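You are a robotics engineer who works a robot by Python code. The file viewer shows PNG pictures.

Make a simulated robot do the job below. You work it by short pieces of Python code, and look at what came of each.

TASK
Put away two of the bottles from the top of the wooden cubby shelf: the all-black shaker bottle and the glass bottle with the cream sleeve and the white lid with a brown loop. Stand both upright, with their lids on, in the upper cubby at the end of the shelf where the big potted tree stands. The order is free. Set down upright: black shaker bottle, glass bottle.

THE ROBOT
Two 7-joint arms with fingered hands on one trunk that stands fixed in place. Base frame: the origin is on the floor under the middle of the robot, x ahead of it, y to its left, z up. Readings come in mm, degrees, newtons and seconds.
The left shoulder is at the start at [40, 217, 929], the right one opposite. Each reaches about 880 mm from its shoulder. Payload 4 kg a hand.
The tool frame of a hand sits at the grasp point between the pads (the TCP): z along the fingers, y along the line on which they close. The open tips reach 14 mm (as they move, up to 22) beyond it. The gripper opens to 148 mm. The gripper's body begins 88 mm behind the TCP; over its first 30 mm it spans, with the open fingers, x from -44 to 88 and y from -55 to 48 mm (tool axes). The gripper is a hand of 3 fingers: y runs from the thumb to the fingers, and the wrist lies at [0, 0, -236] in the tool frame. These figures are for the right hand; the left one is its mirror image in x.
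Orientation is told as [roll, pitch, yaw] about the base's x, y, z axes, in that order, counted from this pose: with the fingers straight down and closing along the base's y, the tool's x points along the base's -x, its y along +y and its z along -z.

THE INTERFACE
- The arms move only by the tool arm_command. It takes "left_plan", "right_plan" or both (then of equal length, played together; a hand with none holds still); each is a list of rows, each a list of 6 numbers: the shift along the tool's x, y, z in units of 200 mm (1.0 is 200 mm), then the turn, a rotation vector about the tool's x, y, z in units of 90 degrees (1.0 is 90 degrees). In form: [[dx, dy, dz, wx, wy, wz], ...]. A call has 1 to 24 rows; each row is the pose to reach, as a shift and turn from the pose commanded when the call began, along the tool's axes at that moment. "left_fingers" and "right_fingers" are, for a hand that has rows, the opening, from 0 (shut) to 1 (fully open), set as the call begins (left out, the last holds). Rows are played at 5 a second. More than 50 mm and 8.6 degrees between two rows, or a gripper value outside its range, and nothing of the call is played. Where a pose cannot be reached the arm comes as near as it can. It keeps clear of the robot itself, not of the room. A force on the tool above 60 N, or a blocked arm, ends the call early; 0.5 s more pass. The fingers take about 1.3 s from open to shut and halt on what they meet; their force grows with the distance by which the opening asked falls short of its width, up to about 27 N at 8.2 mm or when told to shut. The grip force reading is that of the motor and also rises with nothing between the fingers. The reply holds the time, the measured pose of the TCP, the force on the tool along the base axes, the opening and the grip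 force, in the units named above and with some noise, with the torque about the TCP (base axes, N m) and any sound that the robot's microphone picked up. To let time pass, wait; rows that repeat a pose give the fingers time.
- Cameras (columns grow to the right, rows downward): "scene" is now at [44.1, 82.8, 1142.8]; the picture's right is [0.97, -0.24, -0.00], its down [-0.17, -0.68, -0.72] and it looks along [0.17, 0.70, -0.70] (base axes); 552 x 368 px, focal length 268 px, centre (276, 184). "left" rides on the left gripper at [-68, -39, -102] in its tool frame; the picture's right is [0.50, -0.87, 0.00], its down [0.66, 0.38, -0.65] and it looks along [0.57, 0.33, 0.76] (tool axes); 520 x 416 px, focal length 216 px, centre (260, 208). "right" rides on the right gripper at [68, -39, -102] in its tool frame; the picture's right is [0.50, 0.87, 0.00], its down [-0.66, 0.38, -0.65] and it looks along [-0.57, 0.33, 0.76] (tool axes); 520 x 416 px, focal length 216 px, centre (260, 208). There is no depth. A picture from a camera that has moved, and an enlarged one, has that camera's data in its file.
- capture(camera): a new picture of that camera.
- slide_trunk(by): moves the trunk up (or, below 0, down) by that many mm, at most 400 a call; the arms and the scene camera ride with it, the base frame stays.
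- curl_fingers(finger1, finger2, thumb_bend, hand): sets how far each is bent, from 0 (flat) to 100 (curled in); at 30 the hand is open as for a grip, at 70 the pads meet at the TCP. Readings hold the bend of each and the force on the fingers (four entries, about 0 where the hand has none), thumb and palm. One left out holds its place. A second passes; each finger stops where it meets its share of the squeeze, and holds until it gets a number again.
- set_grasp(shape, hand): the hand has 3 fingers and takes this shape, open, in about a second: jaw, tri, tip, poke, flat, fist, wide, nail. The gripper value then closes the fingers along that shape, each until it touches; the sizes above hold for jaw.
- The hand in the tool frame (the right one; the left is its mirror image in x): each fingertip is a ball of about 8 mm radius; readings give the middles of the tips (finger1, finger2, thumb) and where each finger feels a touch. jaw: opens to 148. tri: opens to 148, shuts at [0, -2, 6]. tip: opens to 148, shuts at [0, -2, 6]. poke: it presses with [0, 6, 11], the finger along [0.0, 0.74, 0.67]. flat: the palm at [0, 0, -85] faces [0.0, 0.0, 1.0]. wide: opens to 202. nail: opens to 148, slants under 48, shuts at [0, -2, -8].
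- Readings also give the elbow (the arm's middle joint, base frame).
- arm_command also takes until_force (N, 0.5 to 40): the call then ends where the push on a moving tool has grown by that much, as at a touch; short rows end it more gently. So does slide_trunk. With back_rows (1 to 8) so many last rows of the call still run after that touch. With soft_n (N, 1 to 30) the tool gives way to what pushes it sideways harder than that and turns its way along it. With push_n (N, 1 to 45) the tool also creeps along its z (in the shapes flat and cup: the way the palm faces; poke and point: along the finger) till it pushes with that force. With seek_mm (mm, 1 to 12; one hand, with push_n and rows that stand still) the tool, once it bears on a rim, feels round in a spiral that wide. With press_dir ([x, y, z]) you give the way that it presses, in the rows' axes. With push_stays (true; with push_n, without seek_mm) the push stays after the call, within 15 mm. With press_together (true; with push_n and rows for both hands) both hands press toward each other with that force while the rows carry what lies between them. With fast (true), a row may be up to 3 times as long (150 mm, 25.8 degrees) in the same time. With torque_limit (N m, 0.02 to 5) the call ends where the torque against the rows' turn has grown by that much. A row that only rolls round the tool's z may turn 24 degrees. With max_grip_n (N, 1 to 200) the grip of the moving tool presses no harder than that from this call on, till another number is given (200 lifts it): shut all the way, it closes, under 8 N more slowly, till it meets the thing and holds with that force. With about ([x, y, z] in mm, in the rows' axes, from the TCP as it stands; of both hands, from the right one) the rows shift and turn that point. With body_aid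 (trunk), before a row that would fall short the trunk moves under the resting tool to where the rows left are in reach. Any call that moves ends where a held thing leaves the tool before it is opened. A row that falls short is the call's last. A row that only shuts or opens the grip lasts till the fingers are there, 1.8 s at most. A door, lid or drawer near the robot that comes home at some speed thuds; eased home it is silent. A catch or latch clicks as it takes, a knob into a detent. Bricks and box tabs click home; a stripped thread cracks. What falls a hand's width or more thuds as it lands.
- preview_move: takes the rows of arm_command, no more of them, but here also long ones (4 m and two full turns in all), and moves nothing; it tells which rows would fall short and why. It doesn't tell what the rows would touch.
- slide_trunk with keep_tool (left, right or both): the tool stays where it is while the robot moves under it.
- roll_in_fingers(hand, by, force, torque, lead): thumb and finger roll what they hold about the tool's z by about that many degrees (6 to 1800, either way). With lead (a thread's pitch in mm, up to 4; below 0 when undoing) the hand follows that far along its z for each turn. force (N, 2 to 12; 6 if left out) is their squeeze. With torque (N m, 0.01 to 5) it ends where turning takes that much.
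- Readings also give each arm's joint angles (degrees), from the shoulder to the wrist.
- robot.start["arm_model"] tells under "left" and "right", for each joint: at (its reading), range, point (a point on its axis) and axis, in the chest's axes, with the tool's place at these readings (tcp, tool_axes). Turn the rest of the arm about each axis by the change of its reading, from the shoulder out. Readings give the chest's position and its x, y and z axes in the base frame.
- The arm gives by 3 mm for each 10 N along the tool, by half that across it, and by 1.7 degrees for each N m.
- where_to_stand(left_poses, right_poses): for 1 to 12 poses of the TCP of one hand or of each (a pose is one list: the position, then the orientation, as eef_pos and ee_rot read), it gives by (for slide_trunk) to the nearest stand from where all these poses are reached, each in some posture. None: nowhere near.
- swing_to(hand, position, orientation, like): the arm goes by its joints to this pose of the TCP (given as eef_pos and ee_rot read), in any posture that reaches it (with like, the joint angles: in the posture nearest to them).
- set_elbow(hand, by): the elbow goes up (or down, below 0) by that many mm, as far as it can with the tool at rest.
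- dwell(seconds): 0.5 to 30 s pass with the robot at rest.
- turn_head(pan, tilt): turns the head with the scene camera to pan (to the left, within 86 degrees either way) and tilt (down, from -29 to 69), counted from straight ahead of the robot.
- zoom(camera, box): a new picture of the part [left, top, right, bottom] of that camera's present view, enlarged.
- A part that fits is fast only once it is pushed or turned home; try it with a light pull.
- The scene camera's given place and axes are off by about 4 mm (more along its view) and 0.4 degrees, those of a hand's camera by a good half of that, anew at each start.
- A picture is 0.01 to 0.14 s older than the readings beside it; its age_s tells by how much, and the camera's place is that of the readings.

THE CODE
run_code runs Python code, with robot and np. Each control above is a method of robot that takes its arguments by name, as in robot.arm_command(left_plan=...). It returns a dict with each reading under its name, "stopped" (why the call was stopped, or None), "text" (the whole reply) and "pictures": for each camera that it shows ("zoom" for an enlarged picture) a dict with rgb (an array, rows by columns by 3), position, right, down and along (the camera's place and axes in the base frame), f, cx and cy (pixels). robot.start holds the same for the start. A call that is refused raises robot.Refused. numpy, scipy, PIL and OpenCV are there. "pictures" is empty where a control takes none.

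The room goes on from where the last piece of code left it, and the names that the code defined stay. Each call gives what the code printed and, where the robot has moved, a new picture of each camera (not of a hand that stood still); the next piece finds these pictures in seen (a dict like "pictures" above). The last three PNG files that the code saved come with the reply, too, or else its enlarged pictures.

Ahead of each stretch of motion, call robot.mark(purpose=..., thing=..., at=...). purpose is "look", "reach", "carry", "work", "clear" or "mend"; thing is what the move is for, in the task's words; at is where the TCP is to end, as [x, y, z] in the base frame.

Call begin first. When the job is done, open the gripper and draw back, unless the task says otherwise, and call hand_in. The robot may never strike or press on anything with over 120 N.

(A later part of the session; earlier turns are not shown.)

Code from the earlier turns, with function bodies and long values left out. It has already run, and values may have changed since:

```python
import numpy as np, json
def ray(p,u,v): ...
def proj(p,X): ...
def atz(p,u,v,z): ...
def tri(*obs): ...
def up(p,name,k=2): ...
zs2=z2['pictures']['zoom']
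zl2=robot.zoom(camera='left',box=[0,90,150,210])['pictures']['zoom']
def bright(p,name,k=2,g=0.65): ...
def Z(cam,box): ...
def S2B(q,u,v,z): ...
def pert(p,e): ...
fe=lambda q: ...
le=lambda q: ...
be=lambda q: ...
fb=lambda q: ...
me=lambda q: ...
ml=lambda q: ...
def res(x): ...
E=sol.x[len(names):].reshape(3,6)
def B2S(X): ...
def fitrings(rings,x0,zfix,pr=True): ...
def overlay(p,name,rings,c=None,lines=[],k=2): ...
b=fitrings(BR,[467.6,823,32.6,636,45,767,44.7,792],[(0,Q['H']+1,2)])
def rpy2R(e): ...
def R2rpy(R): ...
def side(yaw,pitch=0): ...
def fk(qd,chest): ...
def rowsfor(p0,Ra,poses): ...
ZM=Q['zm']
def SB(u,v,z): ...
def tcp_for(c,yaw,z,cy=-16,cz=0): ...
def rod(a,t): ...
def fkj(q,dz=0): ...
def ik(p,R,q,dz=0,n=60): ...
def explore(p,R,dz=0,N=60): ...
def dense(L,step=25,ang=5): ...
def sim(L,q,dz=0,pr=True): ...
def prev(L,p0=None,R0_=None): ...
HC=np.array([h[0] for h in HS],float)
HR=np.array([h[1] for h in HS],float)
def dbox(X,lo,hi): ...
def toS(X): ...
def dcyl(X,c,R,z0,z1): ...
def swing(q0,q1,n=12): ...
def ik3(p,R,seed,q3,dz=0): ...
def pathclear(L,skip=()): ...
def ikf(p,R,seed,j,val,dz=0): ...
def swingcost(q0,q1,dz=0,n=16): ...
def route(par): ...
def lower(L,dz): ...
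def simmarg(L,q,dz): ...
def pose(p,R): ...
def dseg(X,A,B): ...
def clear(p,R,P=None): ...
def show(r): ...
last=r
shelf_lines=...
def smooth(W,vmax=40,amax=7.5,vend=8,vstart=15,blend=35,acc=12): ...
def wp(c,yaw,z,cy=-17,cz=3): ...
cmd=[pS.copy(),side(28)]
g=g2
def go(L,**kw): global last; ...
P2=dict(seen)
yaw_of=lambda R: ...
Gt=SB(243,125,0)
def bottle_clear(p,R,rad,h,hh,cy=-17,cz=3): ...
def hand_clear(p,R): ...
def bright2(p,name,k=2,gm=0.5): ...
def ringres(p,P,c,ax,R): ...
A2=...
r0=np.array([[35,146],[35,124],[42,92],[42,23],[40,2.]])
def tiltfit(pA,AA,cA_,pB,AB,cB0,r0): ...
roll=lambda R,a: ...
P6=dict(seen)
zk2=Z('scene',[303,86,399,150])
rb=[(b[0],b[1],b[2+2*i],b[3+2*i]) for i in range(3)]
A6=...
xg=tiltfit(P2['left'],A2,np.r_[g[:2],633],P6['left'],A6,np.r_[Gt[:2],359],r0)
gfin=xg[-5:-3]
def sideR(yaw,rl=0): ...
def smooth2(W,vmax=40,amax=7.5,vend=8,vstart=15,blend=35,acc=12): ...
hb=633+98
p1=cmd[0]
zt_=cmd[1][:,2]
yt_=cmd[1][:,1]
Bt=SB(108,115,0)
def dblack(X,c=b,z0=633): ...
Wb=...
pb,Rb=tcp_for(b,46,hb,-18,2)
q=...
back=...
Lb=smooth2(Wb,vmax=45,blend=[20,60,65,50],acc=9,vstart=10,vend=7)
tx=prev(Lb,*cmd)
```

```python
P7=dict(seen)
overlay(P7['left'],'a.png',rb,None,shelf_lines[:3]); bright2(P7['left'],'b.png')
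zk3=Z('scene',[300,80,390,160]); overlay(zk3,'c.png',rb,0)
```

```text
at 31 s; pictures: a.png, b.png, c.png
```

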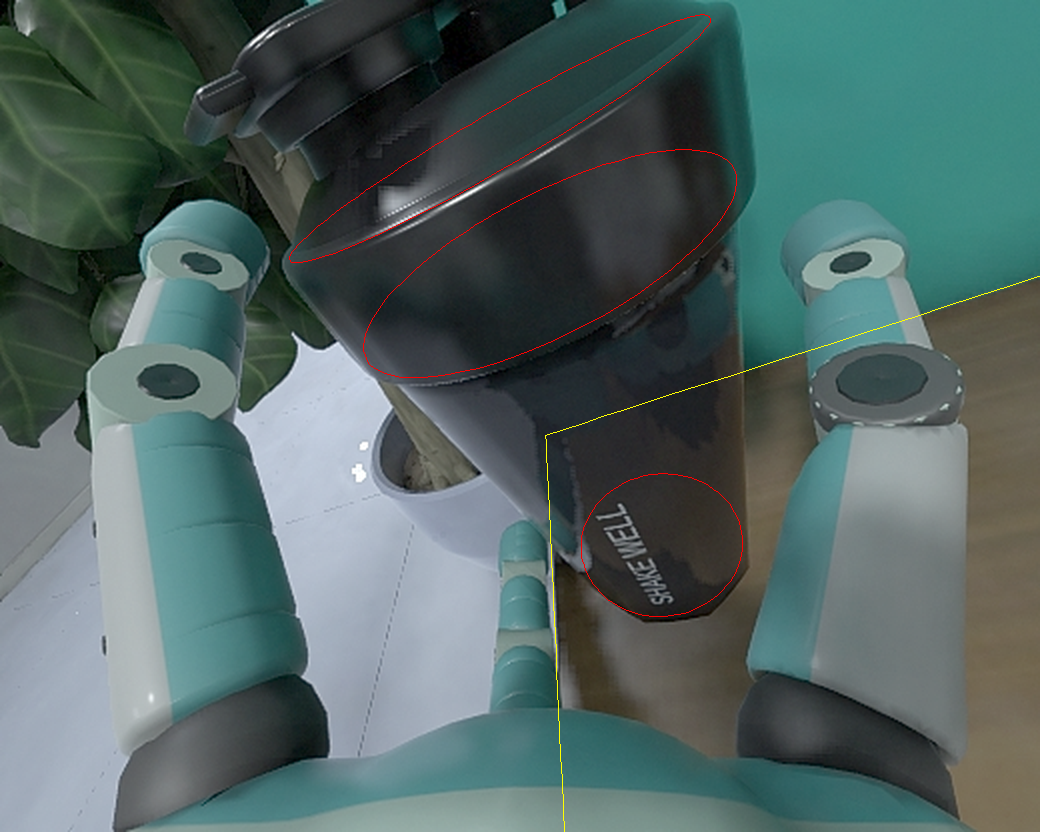

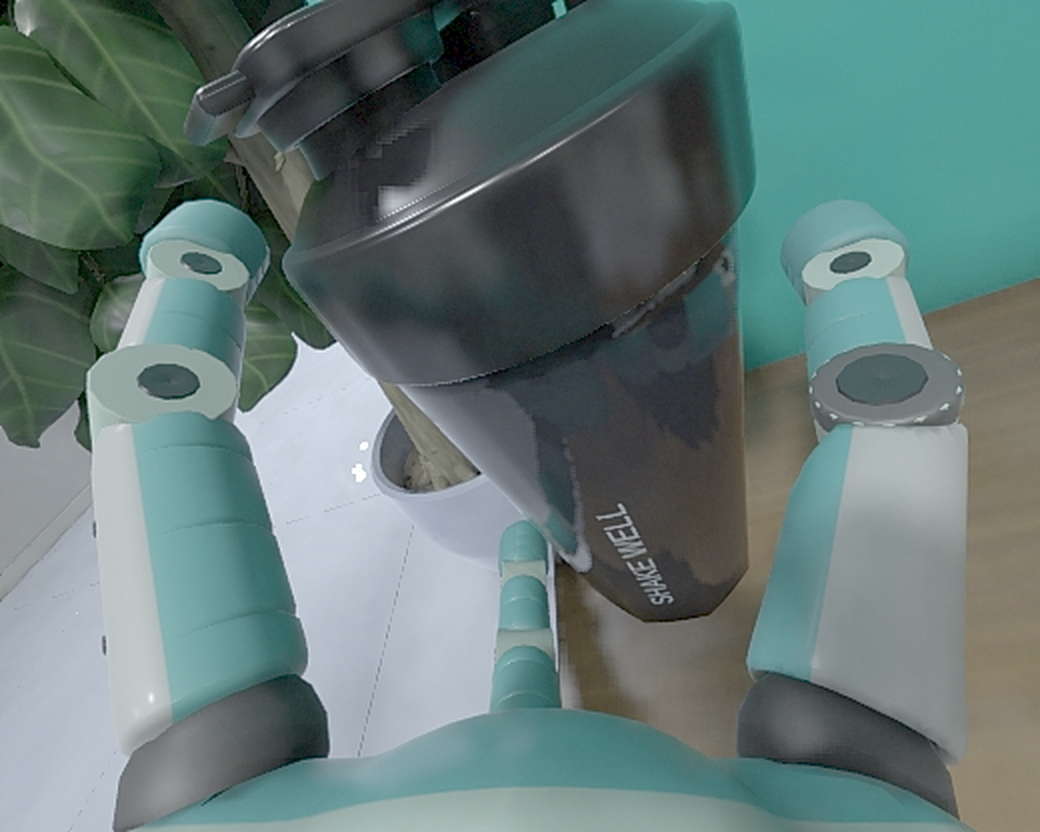

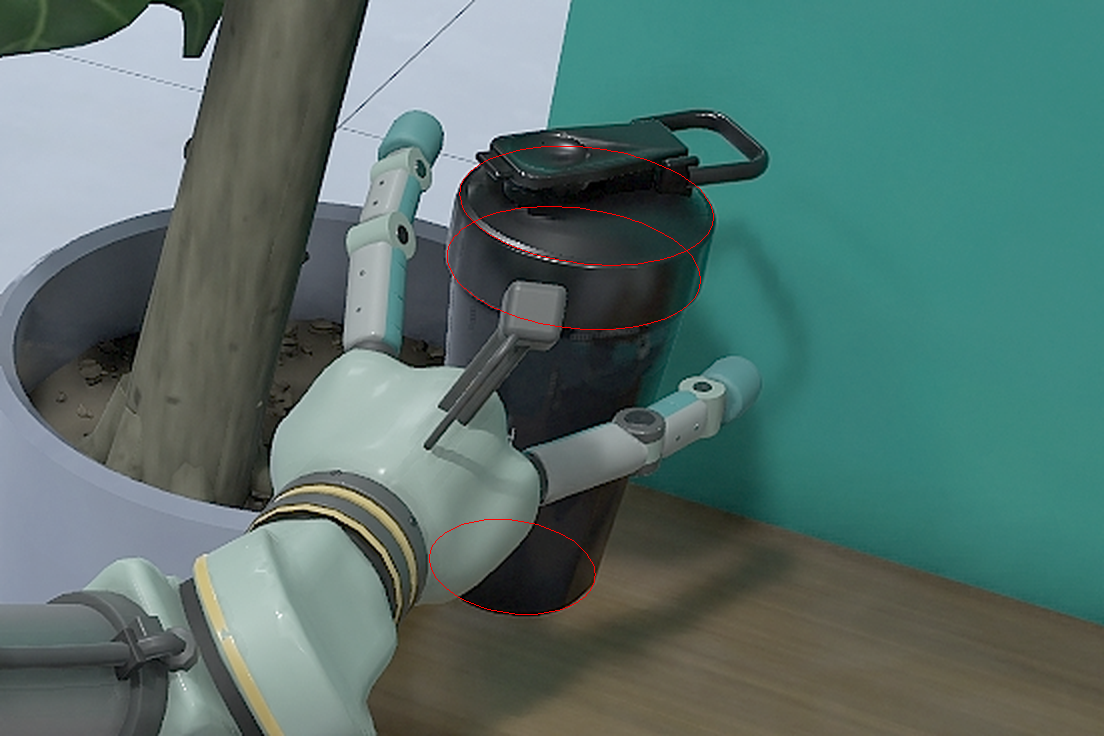

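```python
BR2=[(0,0,zk2,[(330,635),(360,678),(440,699),(510,685),(536,652)]),(0,1,zl2,[(230,213),(300,237),(370,283),(415,345),(426,395)]),
(1,0,zk2,[(352,262),(400,308),(480,337),(560,343),(630,328),(662,298)]),(1,1,zl2,[(2,533),(50,580),(85,640),(92,690)]),
(1,None,P7['left'],[(385,381),(440,385),(520,365),(610,323),(690,267),(745,205)]),
(2,0,zk2,[(370,185),(400,222),(460,250),(545,265),(620,257),(675,228)]),(2,None,P7['left'],[(340,252),(420,208),(500,168),(580,122),(660,68)])]
b2=fitrings(BR2,b,[(0,635,2)])
print('in tool (level)',(np.r_[b2[:2],hb]-np.array(last['left_eef_pos']))@side(46))
```

```text
[467.8 823.   32.5 636.2  46.5 766.9  45.5 792.3]
[ 0.3  1.2  0.3 -0.2 -0.  -0.1 -0.9  0.3 -0.7  0.6 -1.2 -2.  -1.5 -1.2 -1.1 -1.8 -5.3 -5.  -6.8 -5.3 -0.1  1.4  1.4  0.  -1.8  1.7 -1.1 -0.3  0.1  0.4  0.  -0.5  5.1 -6.6 -1.3  1.4  0.   0.6]
in tool (level) [ -0.5        -19.1308032    0.81969803]
at 31 s; pictures: none, as the robot has not moved
```

```python
pn=cmd[0]-side(46)[:,1]*2-side(46)[:,2]*1
r=go([(pn,cmd[1])]*7,left_fingers=0,max_grip_n=14)
```

```text
time_s: 33.1
left_eef_pos: [454.1, 832.7, 733.1]
left_ee_rot: [-89.8, -84.9, 135.8]
left_force: [1.2, -0.5, 0.8]
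left_mean force: [0.08, 0.1, -0.09]
left_torque: [-0.02, 0.01, -0.02]
left_width: 109.9
left_grip_force: 0.1
left_shape: jaw
left_bend: [41.0, 41.0, 40.0]
left_finger forces: [0.4, 0.7, 0.1, 0.0, 1.0, 0.0]
left_fingertips: [[-54.3, 30.7, 6.2], [52.6, 30.7, 6.0], [0.2, -64.2, 6.3]]
left_touch: [[-53.9, 24.3, 3.9], [54.0, 24.2, 4.1], [-0.9, -56.9, 1.1]]
left_joint angles: [-4.7, 66.5, -9.4, 66.3, -43.8, -39.4, -122.7]
left_elbow: [57.3, 550.5, 845.5]

stopped None chest [3.1, 3.5, 997.9] err [-0.1 -0.2  2.1] [-0.1 -0.1 -0. ]
at 33 s; pictures: scene, left
```

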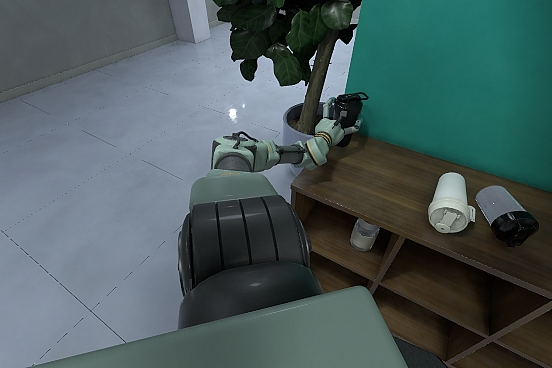

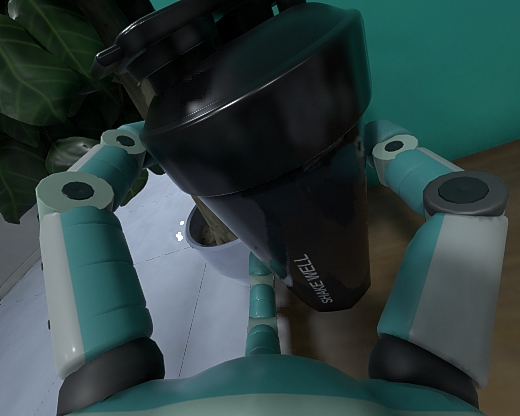

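```python
for i in range(4):
    r=robot.dwell(seconds=0.8 if i==0 else 0.5); last=r
    print(r['time_s'],r['left_grip_force'],r['left_finger forces'],r['left_fingertips'],r['left_eef_pos'],r['left_force'])
    if r['left_grip_force']>12: break
print(r['text'].split('right_eef_pos')[0])
```

```text
33.9 0.1 [0.1, 1.2, 0.1, 0.1, 0.8, 0.0] [[-54.3, 30.7, 6.2], [47.2, 27.5, 6.7], [0.4, -66.0, 6.1]] [453.9, 832.6, 732.8] [-0.7, -0.1, -0.2]
34.4 2.9 [0.1, 1.4, 0.1, 0.1, 1.2, 0.0] [[-54.3, 30.7, 6.2], [44.8, 27.2, 6.5], [0.2, -66.9, 6.5]] [454.0, 832.6, 732.8] [-0.1, 1.0, -1.1]
34.9 13.8 [8.1, 8.3, 0.0, 0.1, 15.6, 0.0] [[-46.6, 30.5, 6.2], [36.5, 27.0, 5.6], [0.1, -62.3, 5.8]] [454.4, 833.8, 733.0] [0.1, 1.3, 1.3]
time_s: 34.9
left_eef_pos: [454.4, 833.8, 733.0]
left_ee_rot: [-91.7, -85.1, 137.7]
left_force: [0.1, 1.3, 1.3]
left_mean force: [0.3, 0.32, 0.31]
left_torque: [0.09, 0.02, -0.03]
left_width: 94.5
left_grip_force: 13.8
left_shape: jaw
left_bend: [44.0, 50.0, 42.0]
left_finger forces: [8.1, 8.3, 0.0, 0.1, 15.6, 0.0]
left_fingertips: [[-46.6, 30.5, 6.2], [36.5, 27.0, 5.6], [0.1, -62.3, 5.8]]
left_touch: [[-48.4, 26.3, 3.0], [38.1, 22.2, 4.2], [-1.5, -58.4, -2.3]]
left_joint angles: [-4.7, 66.5, -9.4, 66.3, -43.9, -39.5, -122.7]
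left_elbow: [58.4, 552.8, 846.0]
at 35 s; pictures: scene, left
```

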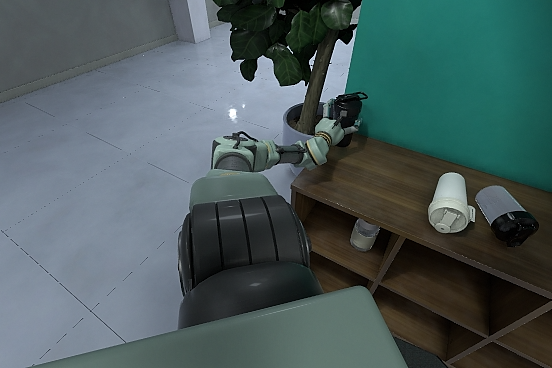

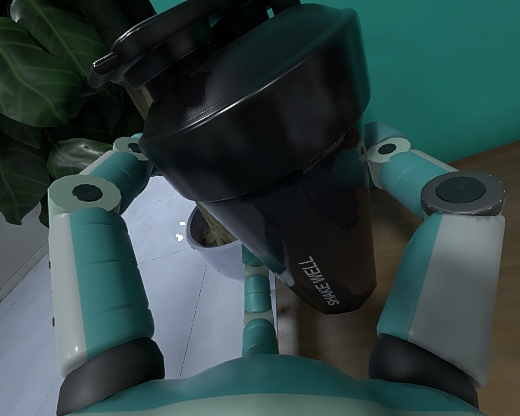

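```python
P8=dict(seen)
Bt=SB(114,118,0); hz=ZM+99
wp2=lambda c,yaw,z,rl:list(tcp_for(c,yaw,z,-18,0)[0])+[yaw,rl]
Wd=[list(cmd[0])+[46,-5],list(cmd[0]+[0,0,30])+[46,-5],wp2(SB(112,-92,0),39,cmd[0][2]+32,-5),wp2(SB(114,-92,0),42,hz+24,-4),wp2(Bt,45,hz+20,-3)]
Ld=smooth2(Wd,vmax=44,blend=[22,60,55],acc=10,vstart=9,vend=9)
q=np.array(last['left_joint angles'])
for p,R in Ld:
    q,P,ok=ik(p,R,q,70); X=p+HC@R.T
    print(p.round(),round(yaw_of(R)),'bottle',bottle_clear(p,R,52,187,100,-18,0),'hand',hand_clear(p,R),'glass',(dcyl(X,gfin,42,ZM,ZM+156)-HR).min().round(),ok,q.round())
print(len(Ld),prev(Ld[:24],*cmd))
```

```text
[454. 833. 740.] 46 bottle [  7. 282.   7. 234.] hand [ 19. 294.  19. 237.] glass 232.0 True [  -6.   67.   -9.   67.  -42.  -40. -124.]
[451. 828. 756.] 46 bottle [ 24. 299.  24. 234.] hand [ 36. 311.  36. 244.] glass 246.0 True [ -10.   70.   -6.   72.  -36.  -42. -125.]
[435. 806. 761.] 45 bottle [ 29. 304.  29. 230.] hand [ 41. 316.  41. 243.] glass 248.0 True [ -22.   73.    0.   81.  -31.  -49. -124.]
[414. 776. 761.] 45 bottle [ 29. 304.  29. 224.] hand [ 41. 316.  41. 238.] glass 245.0 True [ -37.   73.    9.   90.  -28.  -57. -121.]
[389. 742. 762.] 44 bottle [ 29. 304.  29. 218.] hand [ 41. 316.  41. 233.] glass 246.0 True [ -49.   71.   18.  100.  -26.  -63. -122.]
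[365. 708. 762.] 43 bottle [ 29. 304.  29. 211.] hand [ 41. 317.  41. 228.] glass 240.0 True [ -55.   67.   23.  108.  -27.  -66. -125.]
[341. 674. 762.] 42 bottle [ 30. 305.  31. 204.] hand [ 42. 317.  42. 222.] glass 236.0 True [ -59.   62.   25.  116.  -28.  -70. -127.]
[316. 640. 762.] 42 bottle [ 30. 305.  34. 198.] hand [ 42. 317.  44. 217.] glass 236.0 True [ -62.   58.   25.  123.  -30.  -73. -128.]
[292. 606. 762.] 41 bottle [ 30. 305.  37. 191.] hand [ 42. 317.  46. 212.] glass 241.0 True [ -64.   54.   23.  129.  -32.  -76. -130.]
[268. 572. 763.] 40 bottle [ 30. 305.  45. 186.] hand [ 46. 319.  53. 208.] glass 252.0 True [ -66.   50.   21.  135.  -37.  -78. -131.]
[244. 539. 755.] 40 bottle [ 28. 298.  63. 187.] hand [ 63. 316.  71. 207.] glass 262.0 True [ -66.   45.   15.  138.  -43.  -78. -132.]
[231. 520. 721.] 39 bottle [ 38. 266.  77. 189.] hand [ 69. 287.  78. 195.] glass 254.0 True [ -62.   42.    7.  134.  -51.  -79. -130.]
[230. 519. 679.] 40 bottle [ 40. 225.  78. 189.] hand [ 71. 248.  79. 179.] glass 237.0 True [ -57.   40.    2.  127.  -56.  -78. -126.]
[231. 518. 637.] 40 bottle [ 40. 184.  78. 189.] hand [ 81. 208.  80. 172.] glass 209.0 True [ -52.   37.   -3.  118.  -60.  -77. -122.]
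[231. 518. 595.] 41 bottle [ 40. 143.  78. 188.] hand [ 75. 170.  80. 171.] glass 187.0 True [ -47.   35.   -6.  109.  -65.  -77. -117.]
[231. 518. 553.] 41 bottle [ 40. 103.  79. 188.] hand [ 71. 134.  76. 171.] glass 172.0 True [ -42.   32.   -9.   99.  -69.  -77. -111.]
[234. 520. 511.] 42 bottle [ 38.  64.  76. 186.] hand [ 74. 100.  73. 168.] glass 162.0 True [ -36.   30.  -12.   88.  -73.  -77. -105.]
[255. 541. 484.] 42 bottle [ 41.  27.  58. 177.] hand [ 67.  60.  46. 156.] glass 133.0 True [ -30.   30.  -13.   78.  -74.  -75. -101.]
[284. 571. 480.] 43 bottle [ 44.  23.  43. 170.] hand [ 54.  38.  20. 147.] glass 95.0 True [ -25.   31.  -13.   73.  -73.  -72. -101.]
[314. 601. 480.] 44 bottle [ 45.  22.  41. 169.] hand [ 53.  35.  18. 146.] glass 59.0 True [ -19.   33.  -14.   67.  -73.  -69. -100.]
[340. 627. 479.] 44 bottle [ 46.  21.  41. 169.] hand [ 54.  35.  18. 146.] glass 32.0 True [-14.  35. -15.  61. -73. -66. -99.]
[360. 647. 478.] 45 bottle [ 47.  20.  41. 169.] hand [ 42.  34.  18. 146.] glass 19.0 True [ -9.  35. -17.  55. -75. -64. -97.]
[372. 659. 478.] 45 bottle [ 47.  20.  41. 169.] hand [ 40.  34.  19. 146.] glass 16.0 True [ -6.  36. -18.  50. -76. -62. -95.]
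[378. 665. 478.] 45 bottle [ 47.  20.  41. 169.] hand [ 40.  34.  19. 145.] glass 16.0 True [ -4.  36. -18.  48. -77. -62. -94.]
24 every row is in reach
at 35 s; pictures: scene
```

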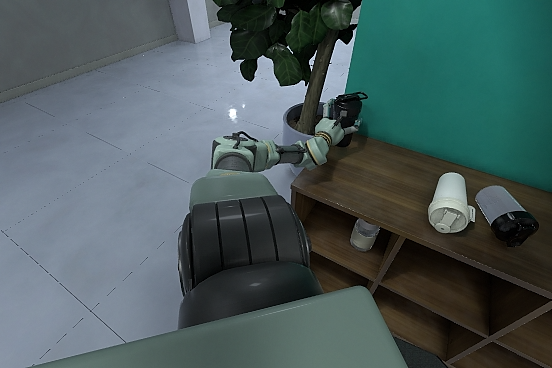

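```python
robot.mark(purpose='carry',thing='black shaker bottle',at=[float(x) for x in Ld[-1][0]-[0,0,20]])
r=go(Ld)
P9=r['pictures']; bright2(P9['left'],'a.png',gm=0.45)
zq3=Z('scene',[290,185,410,295]); bright2(zq3,'c.png')
```

```text
time_s: 41.1
left_eef_pos: [379.6, 666.9, 480.5]
left_ee_rot: [-92.8, -86.8, 137.8]
left_force: [0.4, -0.5, -0.7]
left_torque: [0.03, 0.03, 0.06]
left_width: 91.3
left_grip_force: 14.2
left_shape: jaw
left_bend: [45.0, 51.0, 43.0]
left_finger forces: [10.4, 9.8, 0.0, 0.0, 20.0, 0.1]
left_fingertips: [[-46.3, 26.7, 6.3], [38.7, 22.9, 6.7], [-0.2, -64.9, 5.0]]
left_touch: [[-47.0, 23.3, 2.4], [38.3, 17.1, 3.3], [-0.6, -60.8, -2.9]]
left_joint angles: [-4.8, 33.4, -10.4, 48.0, -85.4, -57.4, -94.5]
left_elbow: [47.4, 410.8, 685.4]

stopped None chest [2.6, 2.7, 997.8] err [1.2 1.4 2.6] [-0.  -0.2  0. ]
Traceback (most recent call last):
  File "code52", line 4, in <module>
    P9=r['pictures']; bright2(P9['left'],'a.png',gm=0.45)
                              ~~^^^^^^^^
KeyError: 'left'
at 41 s; pictures: scene, left
```

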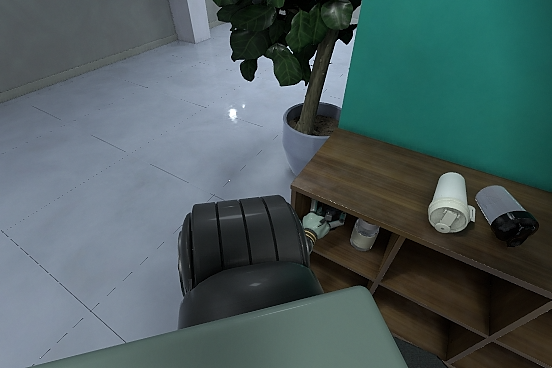

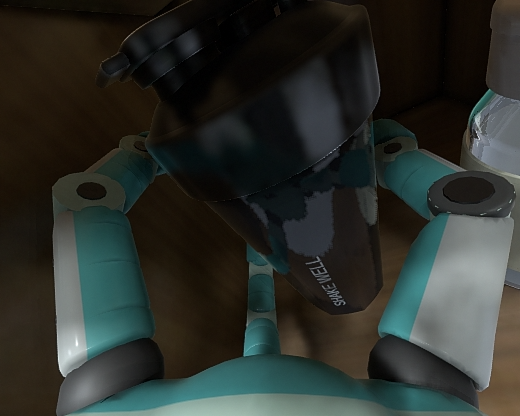

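```python
P9=dict(seen); bright2(P9['left'],'a.png',gm=0.42)
zq3=Z('scene',[290,185,410,295]); bright2(zq3,'c.png')
```

```text
at 41 s; pictures: a.png, c.png
```

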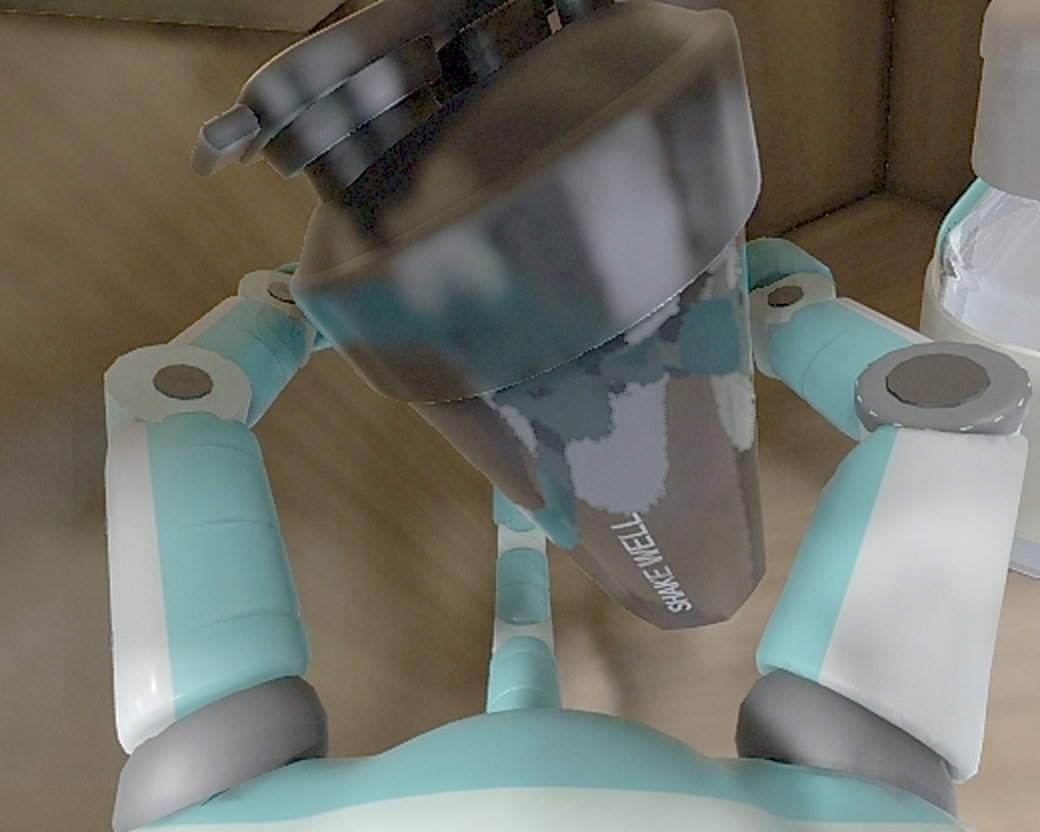

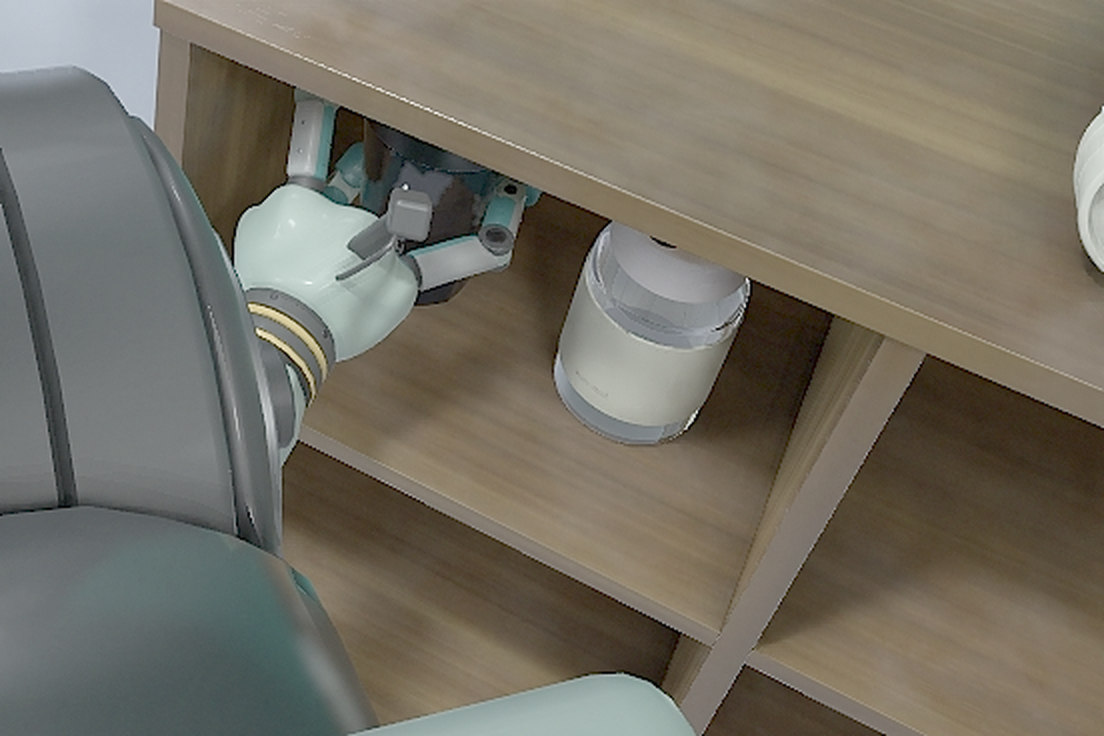

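```python
B7=[[(385,381),(440,385),(520,365),(610,323),(690,267),(745,205)],[(610,601),(648,621),(712,615),(747,567)]]
B9=[[(395,399),(450,401),(530,378),(620,334),(700,277),(750,215)],[(632,614),(664,629),(728,620),(764,572)]]
xb=tiltfit(P7['left'],B7,np.r_[b2[:2],633],P9['left'],B9,np.r_[Bt[:2],380],np.array([[46.5,134],[34,1.]]))
print(B2S(xb[-5:-3]),'tilt in level tool y,z',np.degrees(np.r_[xb[-2:],0]@side(45)).round(1))
```

```text
[ 45.99  134.465  32.473  -0.442 467.123 821.648 392.199 650.084 381.115  -0.004   0.001] rms 0.5 tilt deg xy [-0.2  0. ]
[116.59695475 116.85874114] tilt in level tool y,z [ 0.   0.2 -0.1]
at 41 s; pictures: none, as the robot has not moved
```

```python
p0_,R0c=cmd[0].copy(),cmd[1].copy()
Le=[(p0_-[0,0,d],R0c) for d in (5,10,14,17,19,21,23,25,27,29,31)]
robot.mark(purpose='carry',thing='black shaker bottle',at=[float(x) for x in p0_-[0,0,21]])
r=go(Le,until_force=2.0)
```

```text
time_s: 43.6
left_eef_pos: [379.2, 666.3, 455.9]
left_ee_rot: [-92.5, -86.9, 137.4]
left_force: [-0.3, 0.3, -1.0]
left_torque: [0.06, 0.01, 0.0]
left_width: 91.3
left_grip_force: 14.0
left_shape: jaw
left_bend: [45.0, 51.0, 43.0]
left_finger forces: [10.2, 10.2, 0.0, 0.0, 20.4, 0.0]
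left_fingertips: [[-46.9, 27.2, 6.9], [38.1, 23.0, 6.0], [-0.2, -64.9, 5.0]]
left_touch: [[-46.6, 23.7, 2.7], [36.4, 18.0, 3.8], [-0.7, -61.0, -3.0]]
left_joint angles: [1.7, 31.1, -14.8, 33.8, -90.6, -61.4, -83.2]
left_elbow: [76.8, 402.7, 683.8]

stopped stopped in row 10 (left hand): the force on the tool changed by as much as was asked; the commanded pose now lies on the row's line, as far along as the tool got chest [2.6, 2.7, 997.8] err [0.8 0.8 9. ] [ 0.  -0.2 -0.1]
at 44 s; pictures: scene, left
```

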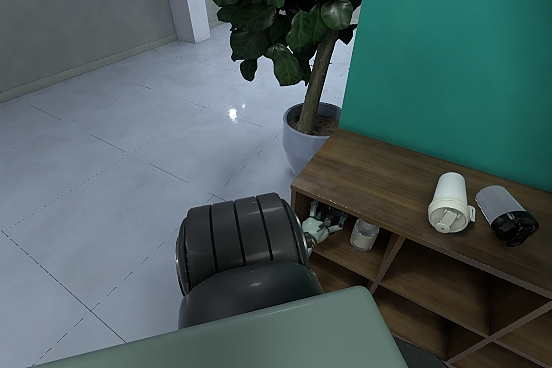

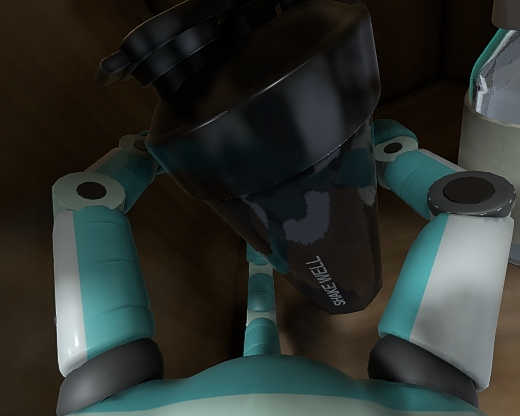

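```python
cmd[0]=np.r_[p0_[:2],455.0];cmd[1]=R0c
robot.mark(purpose='clear',thing='black shaker bottle',at=[float(x) for x in cmd[0]-R0c[:,2]*200])
r=go([(cmd[0],cmd[1])],left_fingers=1)
```

```text
time_s: 45.2
left_eef_pos: [379.2, 666.2, 456.1]
left_ee_rot: [-92.7, -86.8, 137.5]
left_force: [-0.5, 0.5, 0.0]
left_mean force: [-0.09, -0.01, -0.5]
left_torque: [0.03, 0.03, -0.01]
left_width: 147.6
left_grip_force: 0.0
left_shape: jaw
left_bend: [30.0, 30.0, 30.0]
left_finger forces: [0.1, 0.0, 0.0, 0.0, 0.0, 0.0]
left_fingertips: [[-71.0, 41.4, 6.1], [71.1, 40.8, 6.6], [0.4, -81.8, 5.3]]
left_joint angles: [1.6, 31.1, -14.8, 33.8, -90.6, -61.4, -83.2]
left_elbow: [76.8, 402.7, 683.8]

stopped None chest [2.6, 2.4, 997.8] err [0.8 0.7 1.1] [-0.  -0.2 -0.2]
at 45 s; pictures: scene, left
```

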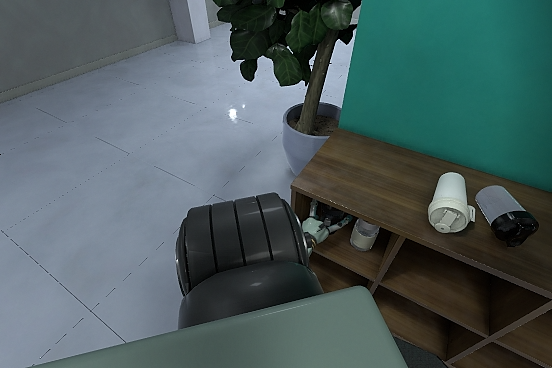

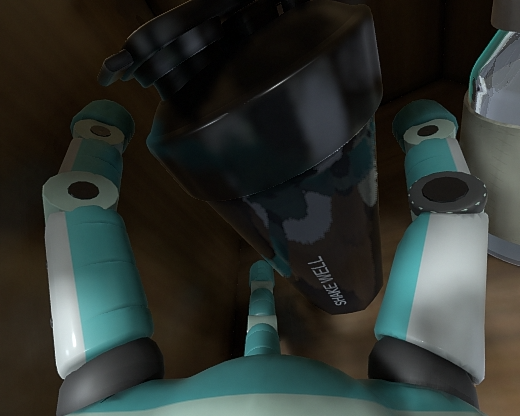

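```python
p1=cmd[0].copy(); zt_=cmd[1][:,2]
Wr=[list(p1)+[45,-3],list(p1-zt_*80+[0,0,3])+[45,-3],list(p1-zt_*215+[0,0,30])+[45,-3]]
Lr=smooth2(Wr,vmax=36,blend=[30],acc=9,vstart=10,vend=10)
for p,R in Lr:
    X=p+HC@R.T; print(p.round(),hand_clear(p,R),(dcyl(X,gfin,42,ZM,ZM+156)-HR).min().round(),(dblack(X,xb[-5:-3],358)-HR).min().round())
tx=prev(Lr,*cmd); print(tx); assert 'every row' in tx
robot.mark(purpose='clear',thing='black shaker bottle',at=[float(x) for x in Lr[-1][0]])
r=go(Lr)
```

```text
[372. 659. 455.] [ 63.  11.  19. 145.] 16.0 9.0
[358. 645. 456.] [ 64.  12.  19. 146.] 19.0 12.0
[339. 626. 457.] [ 73.  13.  19. 146.] 32.0 25.0
[314. 601. 461.] [ 72.  17.  18. 146.] 57.0 50.0
[290. 577. 467.] [ 66.  24.  19. 147.] 86.0 79.0
[265. 552. 474.] [ 68.  44.  36. 151.] 116.0 110.0
[246. 533. 479.] [ 79.  68.  59. 159.] 141.0 134.0
[233. 520. 483.] [ 91.  85.  76. 167.] 159.0 151.0
[226. 513. 485.] [ 97.  94.  85. 171.] 168.0 160.0
every row is in reach
time_s: 48.4
left_eef_pos: [225.9, 513.0, 485.7]
left_ee_rot: [-92.7, -87.0, 137.6]
left_force: [0.1, 0.9, 1.1]
left_torque: [-0.01, 0.0, 0.01]
left_width: 147.6
left_grip_force: 0.0
left_shape: jaw
left_bend: [30.0, 30.0, 30.0]
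left_finger forces: [0.0, 0.1, 0.0, 0.1, 0.0, 0.1]
left_fingertips: [[-71.0, 41.4, 6.1], [71.1, 40.8, 6.6], [0.4, -81.8, 5.3]]
left_joint angles: [-33.6, 21.3, -5.8, 81.8, -82.2, -72.0, -105.0]
left_elbow: [-122.8, 345.5, 697.8]

stopped None chest [2.6, 0.7, 997.4] err [-0.5 -0.4  0.7] [ 0.1 -0.1 -0.1]
at 48 s; pictures: scene, left
```

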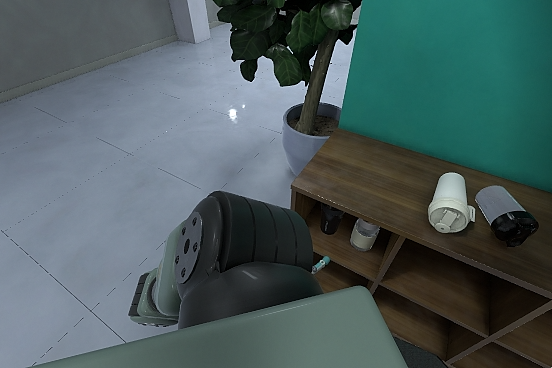

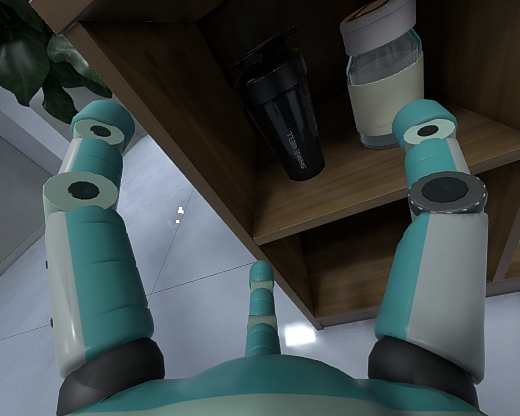

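```python
zf1=Z('left',[200,0,460,208])
rf=[(gfin[0],gfin[1],R_,358+h) for R_,h in ((41,2),(42,92),(36,125),(36,148))]+[(xb[-5],xb[-4],R_,358+h) for R_,h in ((32.5,1),(46,134),(45.5,159))]
overlay(zf1,'a.png',rf,None); bright2(zf1,'b.png',gm=0.5)
zf2=Z('scene',[402,150,552,270]); sp0=pert(zs2,E[0])
c0=[atz(sp0,u/2,v/2,zz) for u,v,zz in ((804,251,657),(832,72,700),(1045,300,665),(965,112,690))]
overlay(zf2,'c.png',[(c[0],c[1],4,c[2]) for c in c0],0)
```

```text
at 48 s; pictures: a.png, b.png, c.png
```

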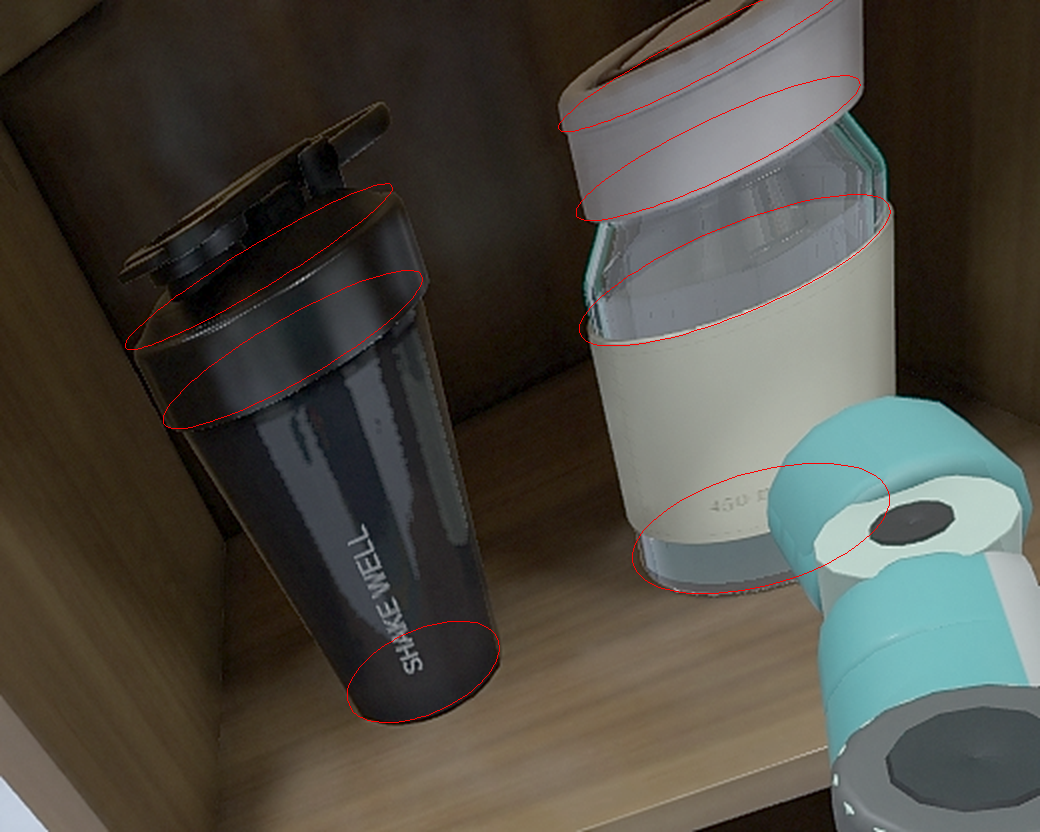

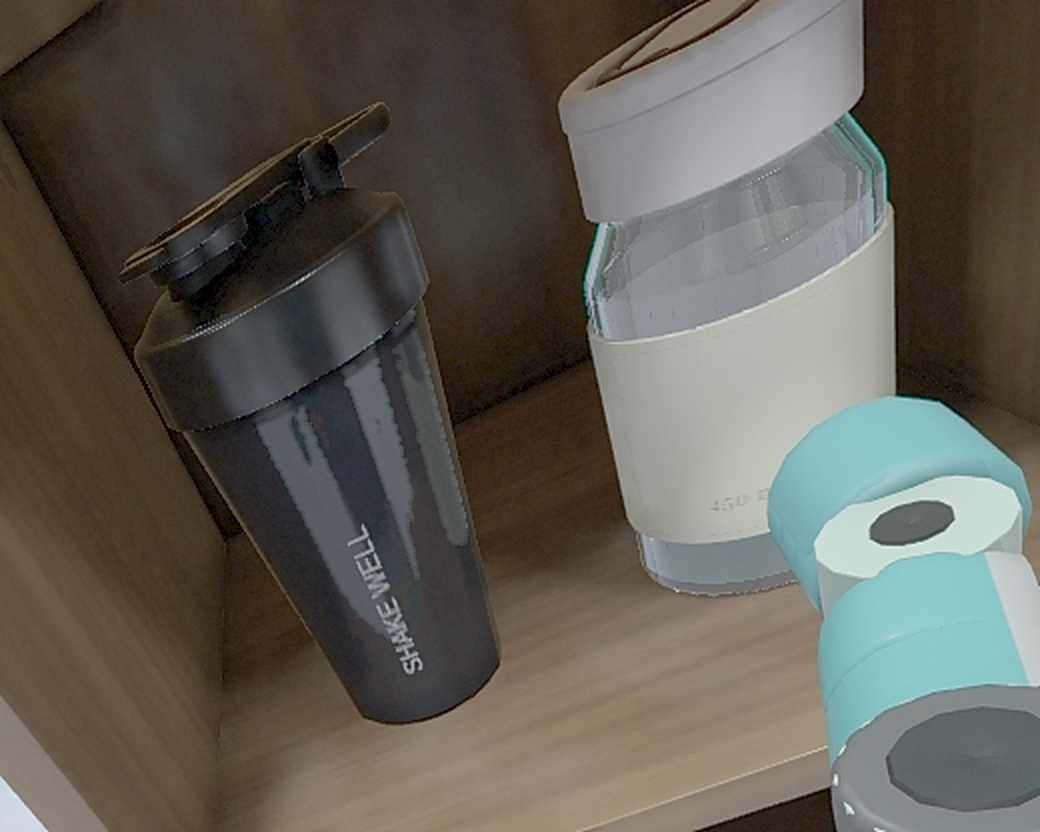

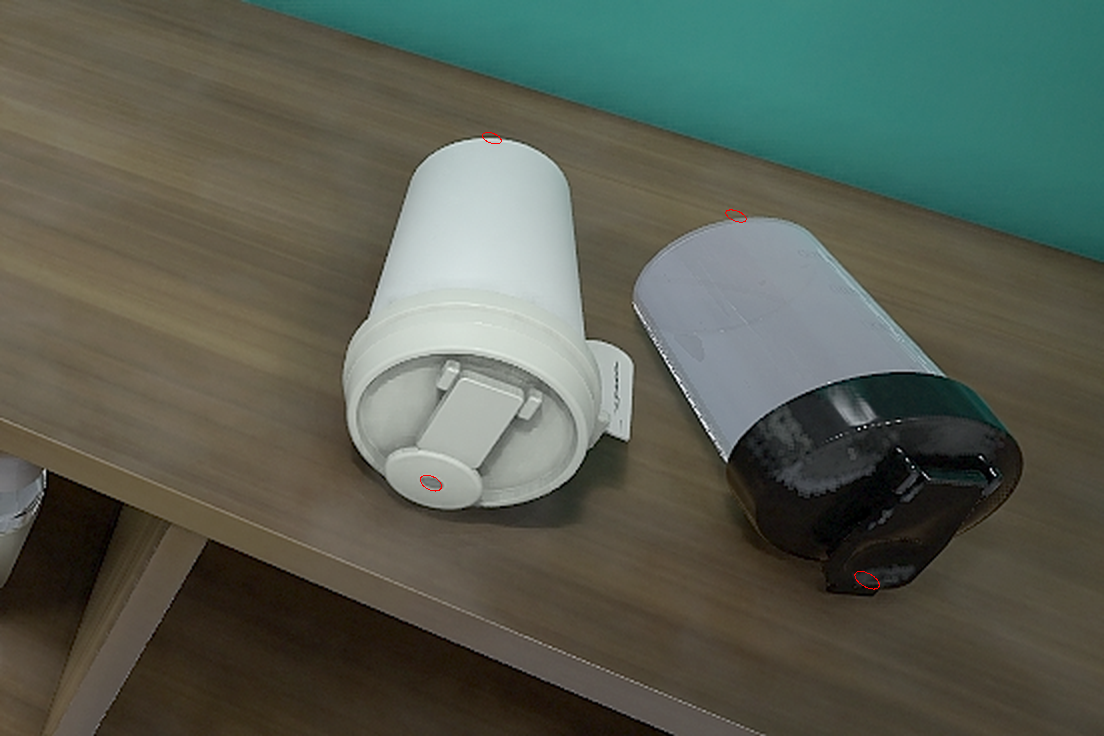

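Request:
hand_in()

```text
Handed in.
```

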